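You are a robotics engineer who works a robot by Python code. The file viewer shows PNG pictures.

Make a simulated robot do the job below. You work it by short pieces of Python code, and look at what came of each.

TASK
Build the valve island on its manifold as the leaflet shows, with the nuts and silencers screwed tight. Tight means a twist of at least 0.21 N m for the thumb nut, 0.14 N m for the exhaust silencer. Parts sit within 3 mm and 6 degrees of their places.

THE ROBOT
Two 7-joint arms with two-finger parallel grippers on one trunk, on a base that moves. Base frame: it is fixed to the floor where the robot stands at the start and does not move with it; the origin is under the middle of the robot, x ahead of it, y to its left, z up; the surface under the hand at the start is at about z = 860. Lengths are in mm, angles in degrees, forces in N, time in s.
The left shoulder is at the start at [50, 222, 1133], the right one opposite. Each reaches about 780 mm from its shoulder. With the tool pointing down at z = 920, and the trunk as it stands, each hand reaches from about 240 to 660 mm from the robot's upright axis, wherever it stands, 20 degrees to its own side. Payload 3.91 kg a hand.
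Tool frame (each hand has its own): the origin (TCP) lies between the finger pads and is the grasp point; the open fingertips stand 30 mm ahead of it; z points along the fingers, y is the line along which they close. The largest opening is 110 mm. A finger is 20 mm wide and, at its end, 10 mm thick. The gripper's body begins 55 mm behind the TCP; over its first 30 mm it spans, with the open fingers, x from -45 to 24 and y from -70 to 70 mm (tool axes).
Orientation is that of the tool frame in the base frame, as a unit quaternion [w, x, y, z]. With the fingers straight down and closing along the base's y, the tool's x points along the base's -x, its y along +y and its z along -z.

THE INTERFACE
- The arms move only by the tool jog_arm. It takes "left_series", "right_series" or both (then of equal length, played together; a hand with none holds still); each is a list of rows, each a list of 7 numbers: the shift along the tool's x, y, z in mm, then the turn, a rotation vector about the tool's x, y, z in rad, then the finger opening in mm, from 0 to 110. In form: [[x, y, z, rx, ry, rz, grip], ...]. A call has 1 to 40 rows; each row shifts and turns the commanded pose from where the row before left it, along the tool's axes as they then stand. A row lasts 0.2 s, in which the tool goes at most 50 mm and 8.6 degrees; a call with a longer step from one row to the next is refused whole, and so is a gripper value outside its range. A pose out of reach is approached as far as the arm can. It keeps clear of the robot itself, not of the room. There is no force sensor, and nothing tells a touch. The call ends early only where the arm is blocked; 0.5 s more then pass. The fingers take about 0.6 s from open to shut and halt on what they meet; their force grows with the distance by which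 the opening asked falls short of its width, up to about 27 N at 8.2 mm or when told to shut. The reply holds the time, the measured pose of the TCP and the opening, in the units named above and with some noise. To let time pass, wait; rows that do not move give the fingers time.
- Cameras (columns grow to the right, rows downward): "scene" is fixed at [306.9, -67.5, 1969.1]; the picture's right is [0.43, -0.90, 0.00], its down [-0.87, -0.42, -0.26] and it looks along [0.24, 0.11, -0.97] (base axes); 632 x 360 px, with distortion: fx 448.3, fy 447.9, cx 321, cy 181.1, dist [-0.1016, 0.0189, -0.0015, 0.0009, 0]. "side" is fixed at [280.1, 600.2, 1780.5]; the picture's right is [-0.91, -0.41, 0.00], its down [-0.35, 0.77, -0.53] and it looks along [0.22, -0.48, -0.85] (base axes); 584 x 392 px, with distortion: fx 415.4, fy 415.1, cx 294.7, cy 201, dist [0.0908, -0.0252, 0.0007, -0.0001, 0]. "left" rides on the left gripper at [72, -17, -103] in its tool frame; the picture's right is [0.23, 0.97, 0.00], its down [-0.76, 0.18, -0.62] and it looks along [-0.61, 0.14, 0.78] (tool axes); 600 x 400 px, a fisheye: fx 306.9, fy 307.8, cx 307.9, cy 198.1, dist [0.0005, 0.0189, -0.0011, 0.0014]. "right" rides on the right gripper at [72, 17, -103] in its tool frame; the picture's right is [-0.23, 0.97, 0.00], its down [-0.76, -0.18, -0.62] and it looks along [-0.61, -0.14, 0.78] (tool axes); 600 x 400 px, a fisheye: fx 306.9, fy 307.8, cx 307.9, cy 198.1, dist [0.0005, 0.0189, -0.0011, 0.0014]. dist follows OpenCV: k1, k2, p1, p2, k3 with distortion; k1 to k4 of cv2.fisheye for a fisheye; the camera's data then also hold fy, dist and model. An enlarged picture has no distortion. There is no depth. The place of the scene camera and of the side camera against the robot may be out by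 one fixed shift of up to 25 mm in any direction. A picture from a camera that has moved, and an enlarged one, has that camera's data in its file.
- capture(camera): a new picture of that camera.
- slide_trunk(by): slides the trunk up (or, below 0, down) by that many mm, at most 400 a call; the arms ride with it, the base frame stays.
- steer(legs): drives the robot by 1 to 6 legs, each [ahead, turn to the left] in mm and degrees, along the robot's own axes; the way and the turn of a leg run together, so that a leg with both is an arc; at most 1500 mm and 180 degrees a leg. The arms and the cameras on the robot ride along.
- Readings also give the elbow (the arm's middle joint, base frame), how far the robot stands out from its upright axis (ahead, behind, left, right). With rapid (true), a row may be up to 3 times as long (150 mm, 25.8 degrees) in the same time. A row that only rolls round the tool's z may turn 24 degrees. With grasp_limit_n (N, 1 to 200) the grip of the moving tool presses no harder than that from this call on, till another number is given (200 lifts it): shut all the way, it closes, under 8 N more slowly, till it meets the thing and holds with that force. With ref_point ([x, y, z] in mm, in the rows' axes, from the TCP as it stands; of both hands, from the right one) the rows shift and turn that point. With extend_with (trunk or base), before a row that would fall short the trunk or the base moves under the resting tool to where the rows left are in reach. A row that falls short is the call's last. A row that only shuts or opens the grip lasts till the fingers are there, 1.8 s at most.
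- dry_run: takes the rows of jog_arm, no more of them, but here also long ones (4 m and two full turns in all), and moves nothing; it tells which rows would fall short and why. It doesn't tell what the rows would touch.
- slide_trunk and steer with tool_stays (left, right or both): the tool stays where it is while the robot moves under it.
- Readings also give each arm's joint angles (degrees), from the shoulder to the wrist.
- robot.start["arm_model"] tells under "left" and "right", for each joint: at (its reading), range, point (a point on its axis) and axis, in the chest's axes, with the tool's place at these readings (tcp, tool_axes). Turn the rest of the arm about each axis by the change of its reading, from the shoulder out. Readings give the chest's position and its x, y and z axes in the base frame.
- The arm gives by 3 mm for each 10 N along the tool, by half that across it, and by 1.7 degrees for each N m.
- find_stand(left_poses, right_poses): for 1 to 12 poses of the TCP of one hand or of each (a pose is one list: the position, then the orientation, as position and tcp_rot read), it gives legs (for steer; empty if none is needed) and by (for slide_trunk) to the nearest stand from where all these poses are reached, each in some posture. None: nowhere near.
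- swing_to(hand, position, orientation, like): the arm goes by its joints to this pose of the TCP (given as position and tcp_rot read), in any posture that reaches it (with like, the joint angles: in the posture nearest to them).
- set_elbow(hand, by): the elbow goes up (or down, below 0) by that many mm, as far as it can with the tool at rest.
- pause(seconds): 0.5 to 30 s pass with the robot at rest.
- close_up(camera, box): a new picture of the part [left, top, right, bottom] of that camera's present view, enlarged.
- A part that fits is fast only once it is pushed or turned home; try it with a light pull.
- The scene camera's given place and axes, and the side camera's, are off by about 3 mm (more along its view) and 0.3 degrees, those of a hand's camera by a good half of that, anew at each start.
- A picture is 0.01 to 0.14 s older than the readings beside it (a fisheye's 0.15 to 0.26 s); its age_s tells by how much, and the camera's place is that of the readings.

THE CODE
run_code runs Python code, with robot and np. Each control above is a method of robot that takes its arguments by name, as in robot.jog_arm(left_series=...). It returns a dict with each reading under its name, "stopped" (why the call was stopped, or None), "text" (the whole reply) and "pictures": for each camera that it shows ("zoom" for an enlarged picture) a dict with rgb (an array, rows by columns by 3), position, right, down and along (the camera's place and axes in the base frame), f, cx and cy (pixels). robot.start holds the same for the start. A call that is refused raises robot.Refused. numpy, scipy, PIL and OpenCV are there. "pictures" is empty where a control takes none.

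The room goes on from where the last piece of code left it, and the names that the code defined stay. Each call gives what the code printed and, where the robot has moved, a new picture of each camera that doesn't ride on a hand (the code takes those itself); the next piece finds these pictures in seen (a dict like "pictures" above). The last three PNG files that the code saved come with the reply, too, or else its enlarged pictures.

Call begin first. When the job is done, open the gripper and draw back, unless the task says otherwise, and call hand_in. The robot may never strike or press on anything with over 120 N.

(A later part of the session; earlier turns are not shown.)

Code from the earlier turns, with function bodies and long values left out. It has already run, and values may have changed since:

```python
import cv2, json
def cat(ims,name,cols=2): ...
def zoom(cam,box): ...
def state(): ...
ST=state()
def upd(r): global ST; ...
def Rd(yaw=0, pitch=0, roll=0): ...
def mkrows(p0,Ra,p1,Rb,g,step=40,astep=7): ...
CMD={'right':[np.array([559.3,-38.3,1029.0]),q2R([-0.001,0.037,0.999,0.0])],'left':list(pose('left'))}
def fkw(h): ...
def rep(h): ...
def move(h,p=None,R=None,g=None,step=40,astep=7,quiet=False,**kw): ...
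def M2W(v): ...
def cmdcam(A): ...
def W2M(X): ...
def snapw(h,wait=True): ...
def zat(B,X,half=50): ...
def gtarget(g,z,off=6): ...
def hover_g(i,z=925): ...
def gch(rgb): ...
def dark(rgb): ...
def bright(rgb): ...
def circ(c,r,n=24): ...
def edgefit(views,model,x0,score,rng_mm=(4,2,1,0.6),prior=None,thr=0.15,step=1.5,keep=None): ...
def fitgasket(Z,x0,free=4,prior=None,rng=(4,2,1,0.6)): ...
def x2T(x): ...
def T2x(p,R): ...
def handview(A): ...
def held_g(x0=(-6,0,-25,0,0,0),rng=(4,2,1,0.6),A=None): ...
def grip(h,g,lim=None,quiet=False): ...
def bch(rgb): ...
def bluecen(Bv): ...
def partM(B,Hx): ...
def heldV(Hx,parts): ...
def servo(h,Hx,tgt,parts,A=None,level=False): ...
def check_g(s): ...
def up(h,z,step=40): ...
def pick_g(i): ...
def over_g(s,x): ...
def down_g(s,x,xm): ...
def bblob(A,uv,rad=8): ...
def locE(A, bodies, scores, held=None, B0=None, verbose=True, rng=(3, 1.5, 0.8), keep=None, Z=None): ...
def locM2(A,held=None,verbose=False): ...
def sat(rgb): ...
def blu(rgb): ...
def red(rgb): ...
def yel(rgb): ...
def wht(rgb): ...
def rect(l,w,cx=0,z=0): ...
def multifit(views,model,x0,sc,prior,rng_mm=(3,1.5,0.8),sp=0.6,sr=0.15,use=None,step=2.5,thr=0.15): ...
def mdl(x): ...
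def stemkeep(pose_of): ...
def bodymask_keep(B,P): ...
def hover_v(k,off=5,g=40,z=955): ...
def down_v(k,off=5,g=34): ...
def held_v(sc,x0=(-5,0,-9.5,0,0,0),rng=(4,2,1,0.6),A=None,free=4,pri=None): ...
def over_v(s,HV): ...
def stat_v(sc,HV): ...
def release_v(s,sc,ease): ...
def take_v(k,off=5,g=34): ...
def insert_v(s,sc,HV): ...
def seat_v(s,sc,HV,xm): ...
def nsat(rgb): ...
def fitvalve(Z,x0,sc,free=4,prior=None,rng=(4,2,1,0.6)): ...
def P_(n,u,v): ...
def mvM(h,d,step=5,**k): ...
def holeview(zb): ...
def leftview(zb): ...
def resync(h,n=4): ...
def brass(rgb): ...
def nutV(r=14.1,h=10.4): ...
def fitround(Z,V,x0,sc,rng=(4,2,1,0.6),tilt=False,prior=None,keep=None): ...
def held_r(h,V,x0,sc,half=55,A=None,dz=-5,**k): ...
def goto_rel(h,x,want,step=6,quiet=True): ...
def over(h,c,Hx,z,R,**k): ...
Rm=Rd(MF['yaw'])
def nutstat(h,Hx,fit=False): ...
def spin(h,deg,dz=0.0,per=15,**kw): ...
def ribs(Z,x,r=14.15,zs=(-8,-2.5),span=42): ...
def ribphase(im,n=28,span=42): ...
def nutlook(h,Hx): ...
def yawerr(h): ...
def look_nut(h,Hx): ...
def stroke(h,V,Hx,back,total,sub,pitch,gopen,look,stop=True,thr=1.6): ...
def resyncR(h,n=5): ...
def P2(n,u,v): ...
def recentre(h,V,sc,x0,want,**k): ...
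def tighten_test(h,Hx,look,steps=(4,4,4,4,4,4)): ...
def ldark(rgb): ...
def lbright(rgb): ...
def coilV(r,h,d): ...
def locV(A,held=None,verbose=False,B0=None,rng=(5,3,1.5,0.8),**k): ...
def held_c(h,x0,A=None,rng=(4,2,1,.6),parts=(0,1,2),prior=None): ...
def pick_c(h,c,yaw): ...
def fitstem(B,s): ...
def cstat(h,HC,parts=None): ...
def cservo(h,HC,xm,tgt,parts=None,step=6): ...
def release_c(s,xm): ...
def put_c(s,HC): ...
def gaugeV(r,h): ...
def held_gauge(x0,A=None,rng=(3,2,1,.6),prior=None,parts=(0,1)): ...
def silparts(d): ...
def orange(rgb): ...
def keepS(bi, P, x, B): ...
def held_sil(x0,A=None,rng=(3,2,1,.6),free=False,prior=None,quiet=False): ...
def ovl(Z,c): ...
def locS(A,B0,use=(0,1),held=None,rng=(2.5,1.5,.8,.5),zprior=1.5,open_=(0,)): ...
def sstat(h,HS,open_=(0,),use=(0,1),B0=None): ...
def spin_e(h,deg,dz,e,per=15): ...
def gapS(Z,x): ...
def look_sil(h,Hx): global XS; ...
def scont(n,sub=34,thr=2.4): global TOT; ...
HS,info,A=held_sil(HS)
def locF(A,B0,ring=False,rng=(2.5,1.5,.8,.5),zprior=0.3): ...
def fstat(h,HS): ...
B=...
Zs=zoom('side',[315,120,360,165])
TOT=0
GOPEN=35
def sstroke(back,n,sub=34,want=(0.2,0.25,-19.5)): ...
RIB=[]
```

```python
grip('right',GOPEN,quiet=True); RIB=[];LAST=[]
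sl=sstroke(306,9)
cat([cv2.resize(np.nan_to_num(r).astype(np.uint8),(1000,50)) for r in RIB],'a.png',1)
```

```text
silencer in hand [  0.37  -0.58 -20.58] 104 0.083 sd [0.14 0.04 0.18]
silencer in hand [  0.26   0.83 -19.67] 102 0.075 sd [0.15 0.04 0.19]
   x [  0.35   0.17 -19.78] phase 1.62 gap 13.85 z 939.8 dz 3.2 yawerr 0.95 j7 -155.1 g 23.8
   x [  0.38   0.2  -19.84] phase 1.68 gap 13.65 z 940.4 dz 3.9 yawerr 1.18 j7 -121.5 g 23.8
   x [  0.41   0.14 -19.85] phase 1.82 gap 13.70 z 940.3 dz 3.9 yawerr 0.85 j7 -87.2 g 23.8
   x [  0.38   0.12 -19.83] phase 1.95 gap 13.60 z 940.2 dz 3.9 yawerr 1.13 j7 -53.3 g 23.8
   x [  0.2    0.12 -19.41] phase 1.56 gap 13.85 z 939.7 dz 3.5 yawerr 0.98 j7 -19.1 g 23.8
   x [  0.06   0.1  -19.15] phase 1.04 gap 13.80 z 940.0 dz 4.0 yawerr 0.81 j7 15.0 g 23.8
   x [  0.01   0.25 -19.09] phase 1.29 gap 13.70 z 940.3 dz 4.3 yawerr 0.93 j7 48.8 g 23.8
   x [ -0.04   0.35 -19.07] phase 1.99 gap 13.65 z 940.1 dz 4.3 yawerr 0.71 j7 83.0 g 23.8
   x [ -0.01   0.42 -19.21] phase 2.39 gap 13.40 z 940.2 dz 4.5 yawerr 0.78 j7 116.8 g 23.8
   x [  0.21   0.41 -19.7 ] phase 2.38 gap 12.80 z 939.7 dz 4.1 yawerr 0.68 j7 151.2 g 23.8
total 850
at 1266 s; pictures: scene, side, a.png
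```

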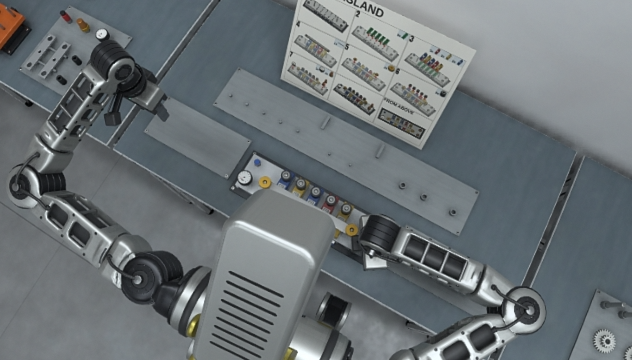

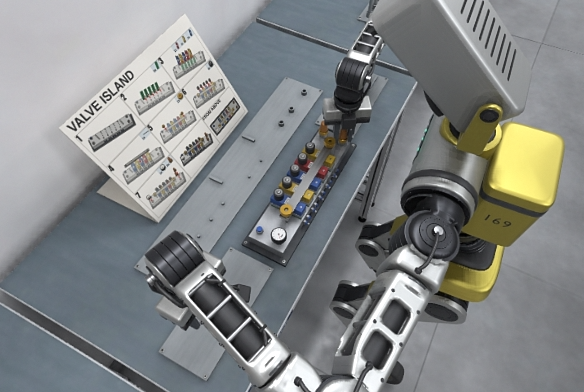

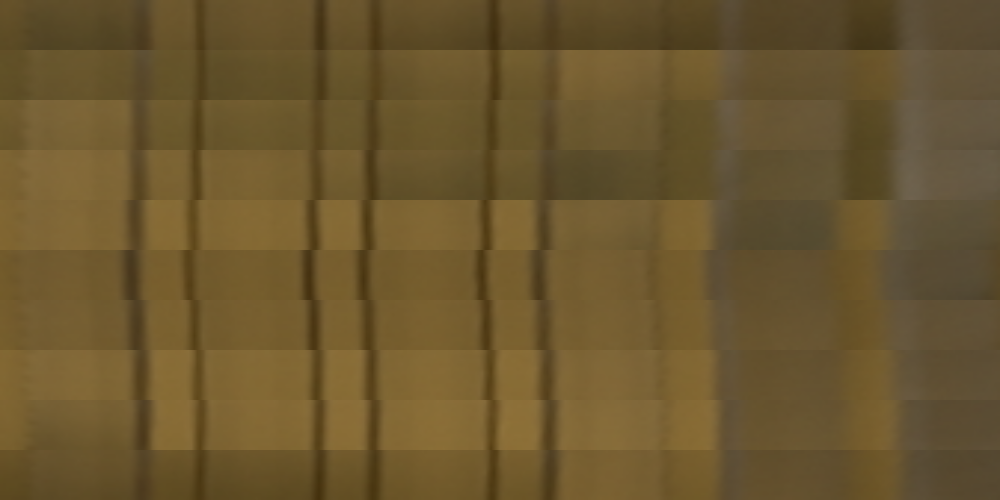

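```python
grip('right',GOPEN,quiet=True); RIB=[];LAST=[]
sl=sstroke(306,9)
cat([cv2.resize(np.nan_to_num(r).astype(np.uint8),(1000,50)) for r in RIB],'a.png',1)
```

```text
silencer in hand [  0.59   0.74 -20.76] 103 0.065 sd [0.12 0.04 0.17]
silencer in hand [ -0.01  -0.05 -19.82] 104 0.073 sd [0.13 0.04 0.18]
   x [  0.06   0.09 -19.94] phase -5.50 gap 13.00 z 939.7 dz 5.4 yawerr 0.85 j7 -154.7 g 23.8
   x [  0.07   0.11 -19.95] phase -6.15 gap 12.85 z 939.7 dz 5.5 yawerr 0.93 j7 -120.9 g 23.8
   x [  0.05   0.12 -19.94] phase -5.65 gap 12.80 z 939.1 dz 5.0 yawerr 0.85 j7 -87.1 g 23.8
   x [  0.     0.11 -19.83] phase -4.76 gap 12.65 z 939.0 dz 5.1 yawerr 0.77 j7 -53.0 g 23.8
   x [ -0.17   0.16 -19.4 ] phase -4.91 gap 12.85 z 938.9 dz 5.1 yawerr 0.82 j7 -19.0 g 23.8
   x [ -0.31   0.22 -19.11] phase -4.95 gap 12.90 z 938.4 dz 4.6 yawerr 0.65 j7 15.0 g 23.8
   x [ -0.4    0.34 -19.12] phase -4.12 gap 12.60 z 940.0 dz 6.4 yawerr 0.82 j7 48.9 g 23.8
   x [  0.27   0.38 -19.82] phase 4.09 gap 12.35 z 938.6 dz 5.2 yawerr 1.40 j7 82.6 g 23.5
   SLIP -6.78 total 1088
at 1283 s; pictures: scene, side, a.png
```

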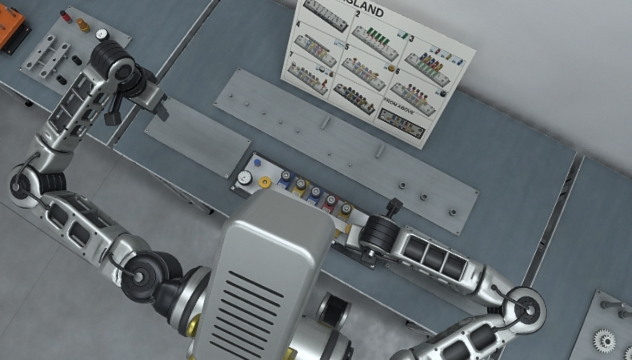

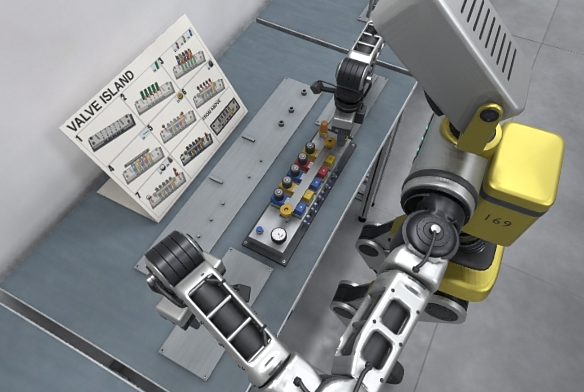

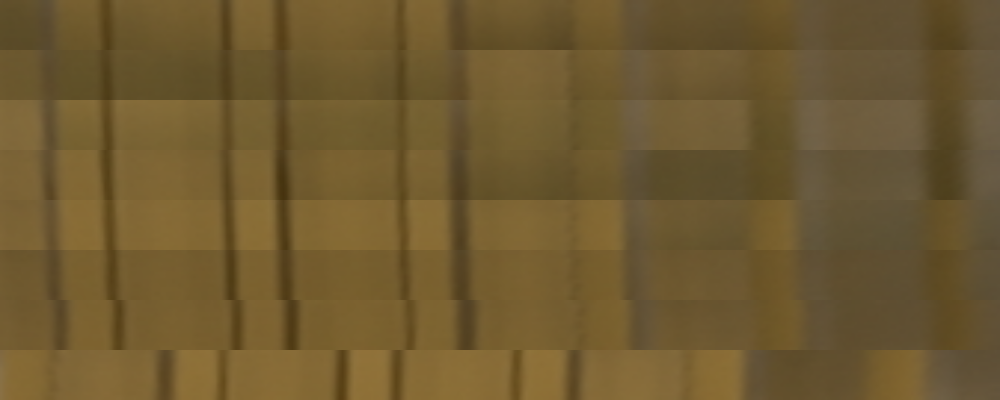

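```python
j=ST['right_joint angles'][6]; e=yawerr('right'); grip('right',GOPEN,quiet=True); upd(state()); print('release: j7',j,'->',ST['right_joint angles'][6],'yawerr',e,yawerr('right'))
spin('right',-190,per=22.5)
x,info,A=held_sil([0,0,-20]); want=(0.2,0.25,-19.5)
if np.abs(x[:2]-want[:2]).max()>0.6 or abs(x[2]-want[2])>1.2:
    goto_rel('right',x,want,step=2); x,info,A=held_sil(want)
RIB=[];LAST=[]
TOT+=tighten_test('right',x,look_sil,steps=(3,3,3,3,3,3,3))
cat([cv2.resize(np.nan_to_num(r).astype(np.uint8),(1000,50)) for r in RIB],'a.png',1)
```

```text
release: j7 82.6 -> 83.1 yawerr 1.3980568179938417 0.8264160270335377
silencer in hand [ -0.93  -0.26 -20.19] 104 0.049 sd [0.11 0.04 0.16]
silencer in hand [  1.18  -0.12 -19.23] 104 0.055 sd [0.11 0.03 0.15]
   x [  1.14   0.11 -19.22] phase -7.03 gap 12.35 z 937.4 dz 4.6 yawerr 0.85 j7 -106.7 g 23.8
   x [  1.12   0.14 -19.11] phase -4.34 gap 12.15 z 937.9 dz 5.1 yawerr 1.31 j7 -104.1 g 23.8
   x [  1.43   0.16 -19.4 ] phase -1.76 gap 12.10 z 937.6 dz 4.8 yawerr 1.42 j7 -101.7 g 23.8
   x [  1.     0.15 -19.45] phase 1.18 gap 12.10 z 938.0 dz 5.2 yawerr 1.43 j7 -98.6 g 23.8
   x [  1.05   0.18 -19.16] phase 3.87 gap 12.20 z 937.6 dz 4.8 yawerr 1.68 j7 -95.7 g 23.7
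   x [  1.22   0.18 -19.59] phase 7.16 gap 12.20 z 937.6 dz 4.8 yawerr 1.92 j7 -93.1 g 23.7
   x [  0.84   0.18 -19.12] phase -6.05 gap 12.20 z 938.0 dz 5.2 yawerr 1.49 j7 -89.7 g 24.0
   x [  0.77   0.16 -19.26] phase -2.62 gap 12.25 z 937.5 dz 4.7 yawerr 1.74 j7 -86.8 g 24.0
yaw error before 0.85 loaded 1.74 released 1.28 | fk loaded 1.73 released 1.22 | j7 -86.8 -> -86.5
at 1297 s; pictures: scene, side, a.png
```

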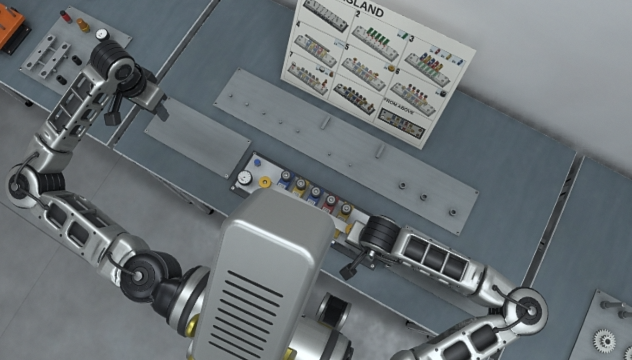

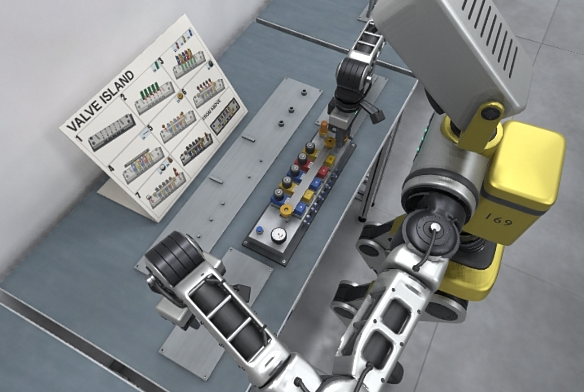

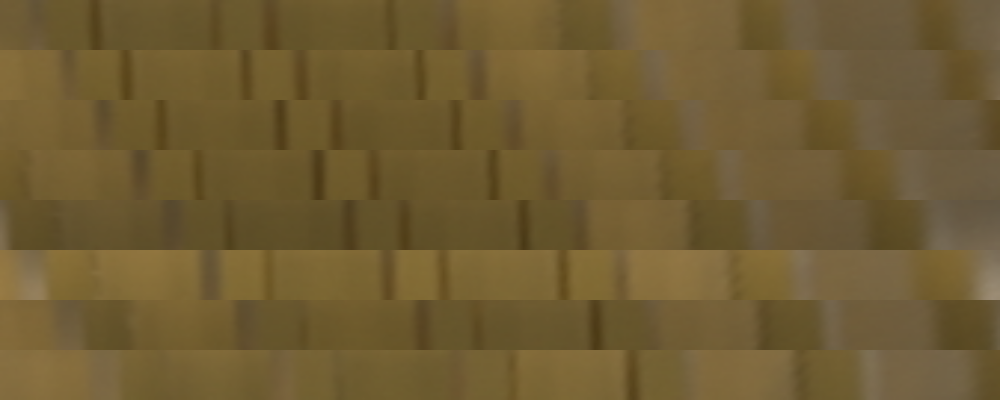

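```python
up('right',CMD['right'][0][2]+45,8); up('right',1040,25); resync('right',2)
move('right',[470,-60,1060],Rm,g=100,quiet=True)
A=snapw('right'); B=cmdcam(A)
Z1=zat(B,M2W(np.array([0,-150,25.])),90); Z2=zat(B,M2W(np.array([0,-40,35.])),110)
move('right',[440,-260,1080],Rm,g=60)
Zs=zoom('side',[235,115,375,270]); Zc=zoom('scene',[222,140,402,280])
cat([Z1['rgb'][::-1,::-1],Z2['rgb'][::-1,::-1],Zs['rgb'],Zc['rgb']],'a.png')
```

```text
resync right [-1.05 -0.05  6.25]
r cmd [ 440. -260. 1080.] ypr -3.6 -0.0 0.0 d [ 3.1 -0.2 -1.2] fk [ 3.59  0.22 -0.32] dr [-0.22  0.35  0.85] g 59.9 q [ 102   71  -70  133  -65  110 -111] cz 1135.1
at 1304 s; pictures: scene, side, a.png
```

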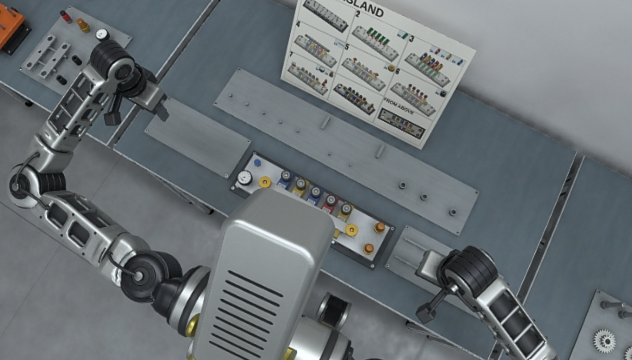

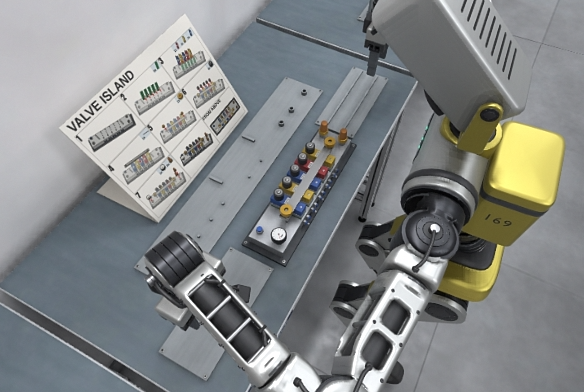

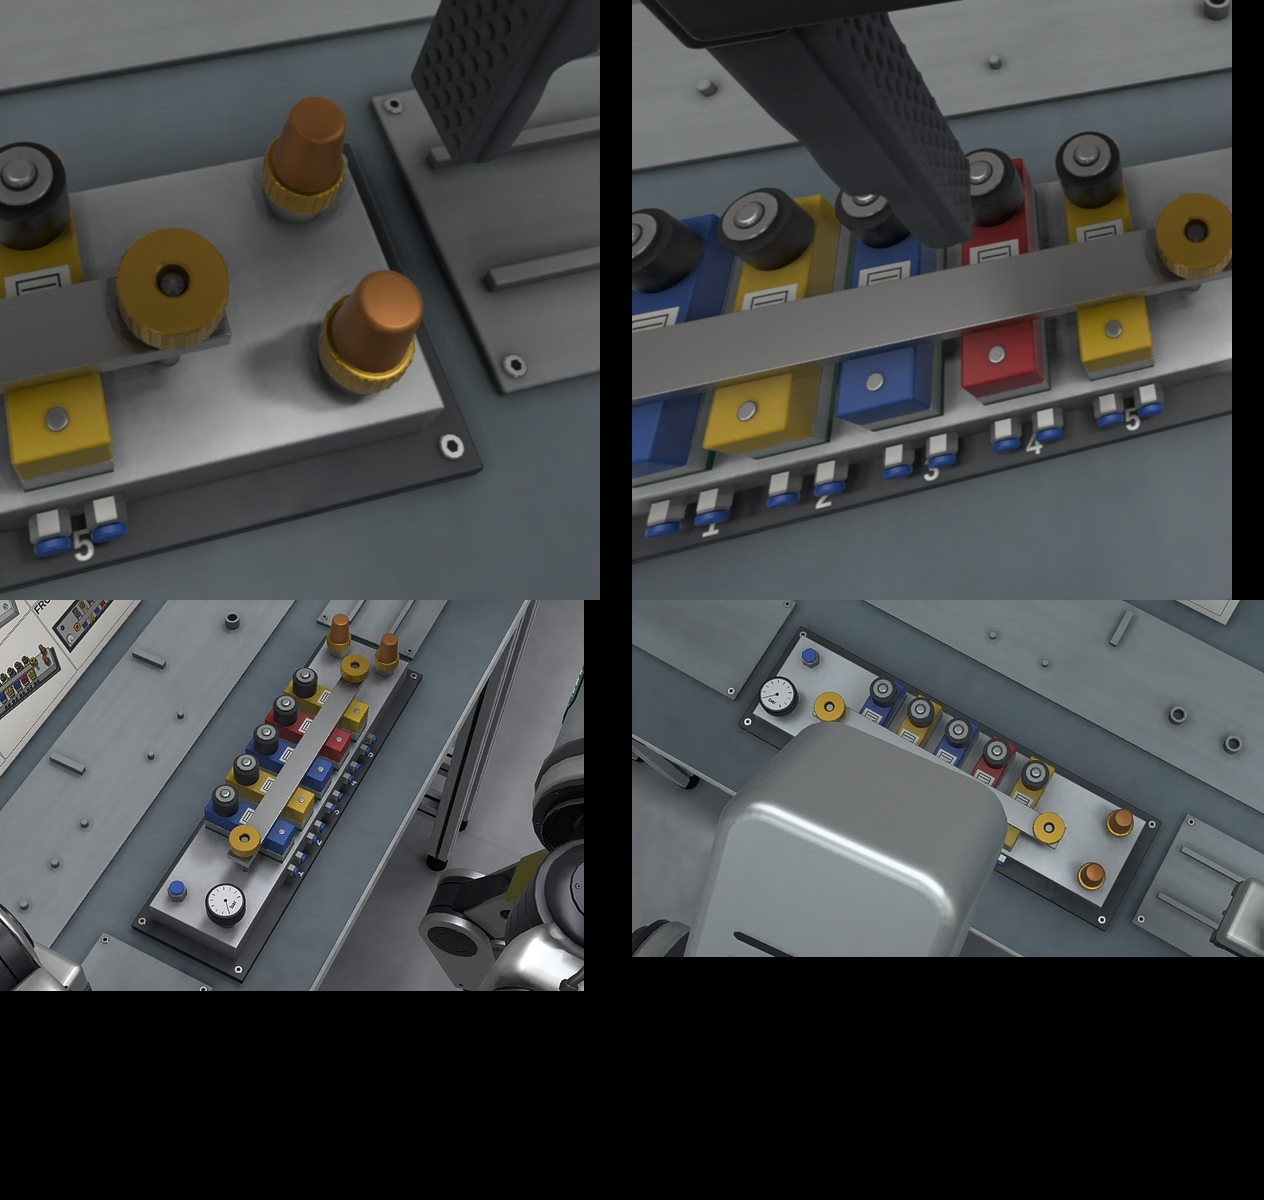

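```python
for pt in (45,-45): print(pt,Rd(-90,pt)[:,2],Rd(-90,pt)[:,0])
Rl=Rd(-90,45) if Rd(-90,45)[1,2]<0 else Rd(-90,-45)
rep('left')
p0,Ra=CMD['left']; rows=mkrows(p0,Ra,np.array([487,330,1030.]),Rl,100)+mkrows(np.array([487,330,1030.]),Rl,np.array([487,320,945.]),Rl,100)
print(len(rows),robot.dry_run(left_series=rows)['text'])
```

```text
45 [ 0.   -0.71 -0.71] [-0.    0.71 -0.71]
-45 [-0.    0.71 -0.71] [-0.    0.71  0.71]
l cmd [ 518.8  447.5 1055.8] ypr -3.8 0.0 -0.1 d [-0.1  0.6  0. ] fk [ 0.26  0.93 -0.36] dr [0. 0. 0.] g 50.2 q [  94   85  -73  103   95 -110   15] cz 1135.1
17 every row is in reach
at 1304 s; pictures: scene, side
```

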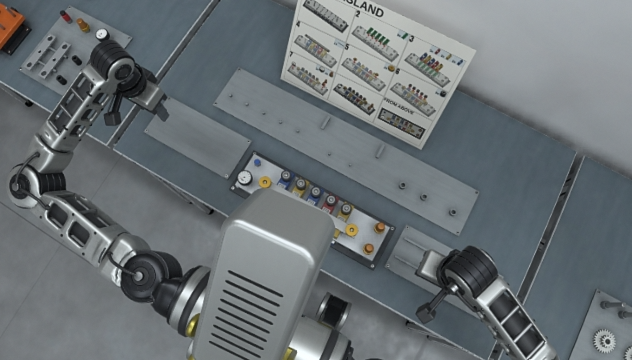

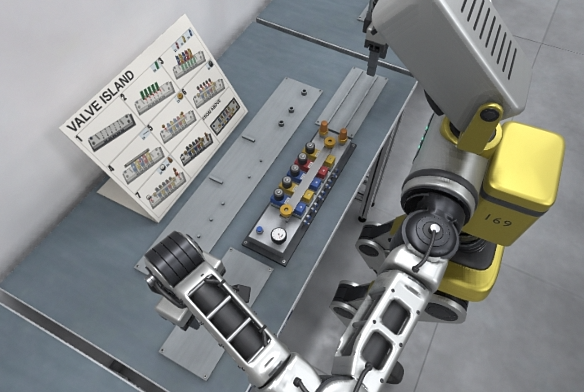

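```python
move('left',[487,330,1030.],Rl,g=100); move('left',[487,320,945.],step=20)
A=snapw('left'); B=cmdcam(A); print(B['position'])
Z=zat(B,M2W(np.array([-23.6,167,15.])),32); Z2=zat(B,M2W(np.array([0,110,30.])),70)
cat([A['rgb'][::-1,::-1],Z['rgb'][::-1,::-1],Z2['rgb'][::-1,::-1]],'a.png',3)
```

```text
l cmd [ 487.  330. 1030.] ypr -90.0 45.0 -0.0 d [-0.4  1.5  0.3] fk [-0.22  1.83  0.02] dr [-0.3   0.07 -0.03] g 100.3 q [ 86  95 -81 110 136 -83 -76] cz 1135.1
l cmd [487. 320. 945.] ypr -90.0 45.0 -0.0 d [-0.8  2.7  0.4] fk [-0.42  2.21  0.26] dr [-0.23  0.15 -0.06] g 100.3 q [ 77  94 -89 111 133 -70 -86] cz 1135.1
[469.7  445.23 968.05]
at 1309 s; pictures: scene, side, a.png
```

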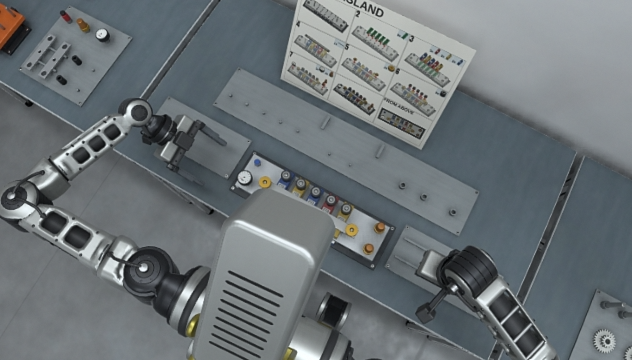

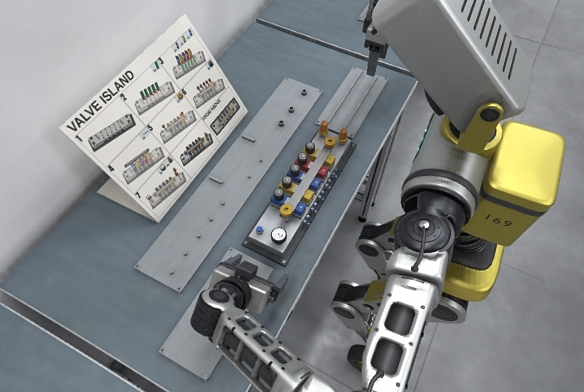

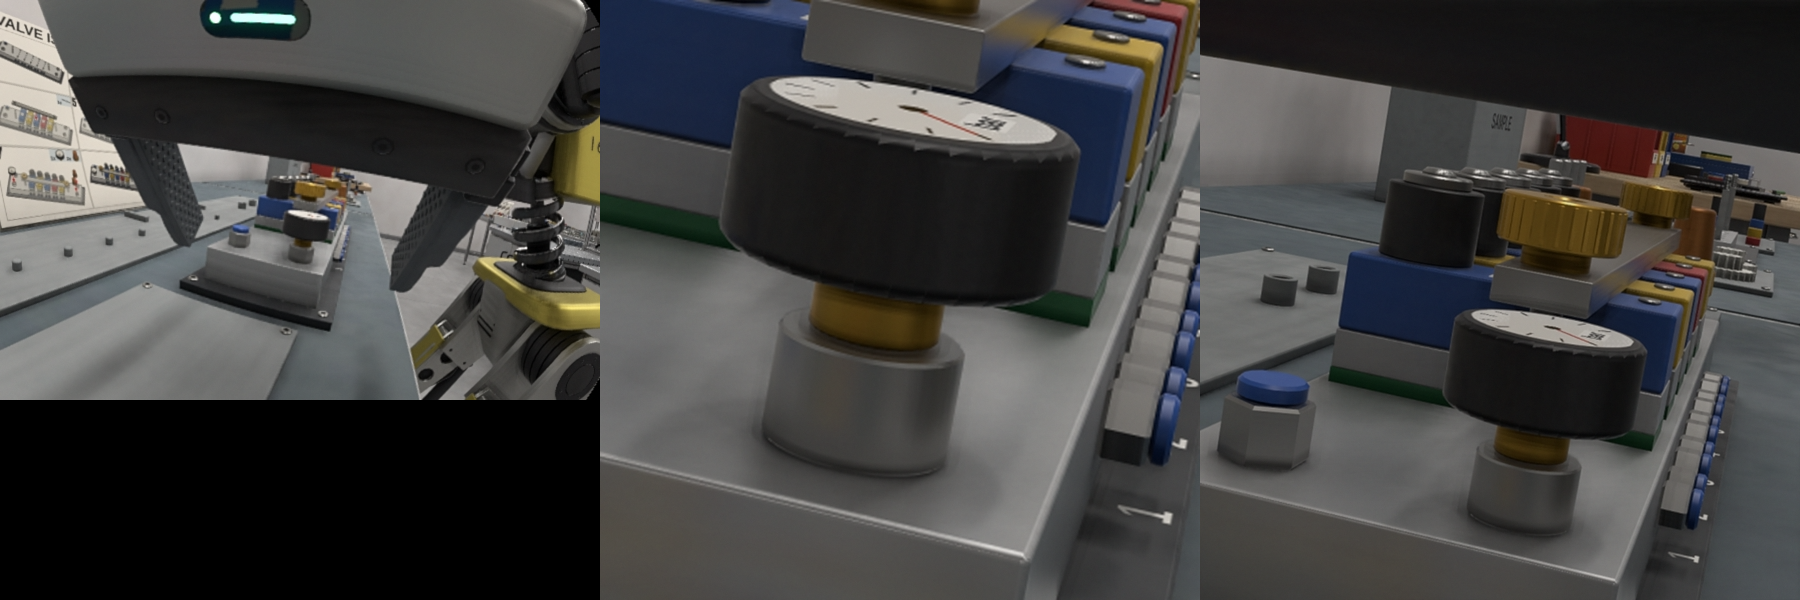

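```python
move('left',[487,350,1050.],step=25,quiet=True); move('left',[470,400,1100.],Rd(0),g=100)
move('right',[440,-290,1100],Rm,g=100)
r=robot.pause(seconds=2.0)
Zs=zoom('side',[235,115,375,270]); Zc=zoom('scene',[0,0,160,130])
S0=robot.start['pictures']['scene']['rgb']
cat([Zs['rgb'],Zc['rgb'],S0,robot.capture(camera='scene')['pictures']['scene']['rgb']],'a.png')
```

```text
l cmd [ 470.  400. 1100.] ypr -0.0 -0.0 -0.0 d [0.6 0.6 0.6] fk [1.48 0.4  1.43] dr [-0.11 -0.23 -0.23] g 100.3 q [ 15 123  -5 114 124 -87  17] cz 1132.7
r cmd [ 440. -290. 1100.] ypr -3.6 -0.0 0.0 d [2.2 2.  0.2] fk [ 3.27  0.96 -0.64] dr [-0.22  0.35  0.85] g 100.0 q [ 105   75  -70  129  -63  114 -117] cz 1132.7
at 1318 s; pictures: scene, side, a.png
```

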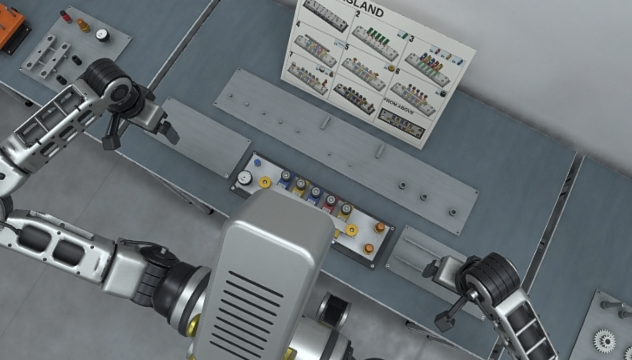

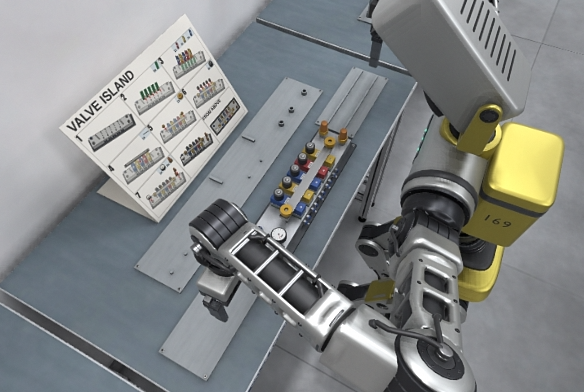

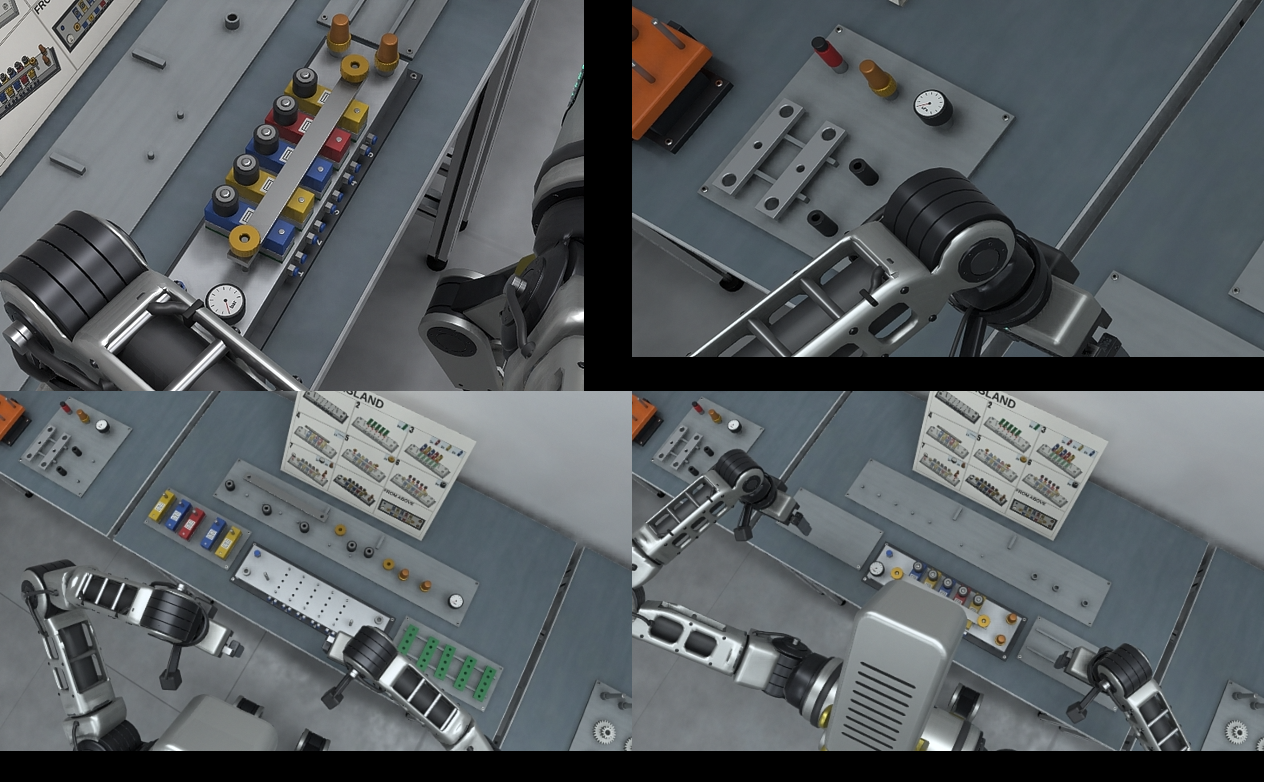

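Request:
hand_in()

```text
Handed in.
```

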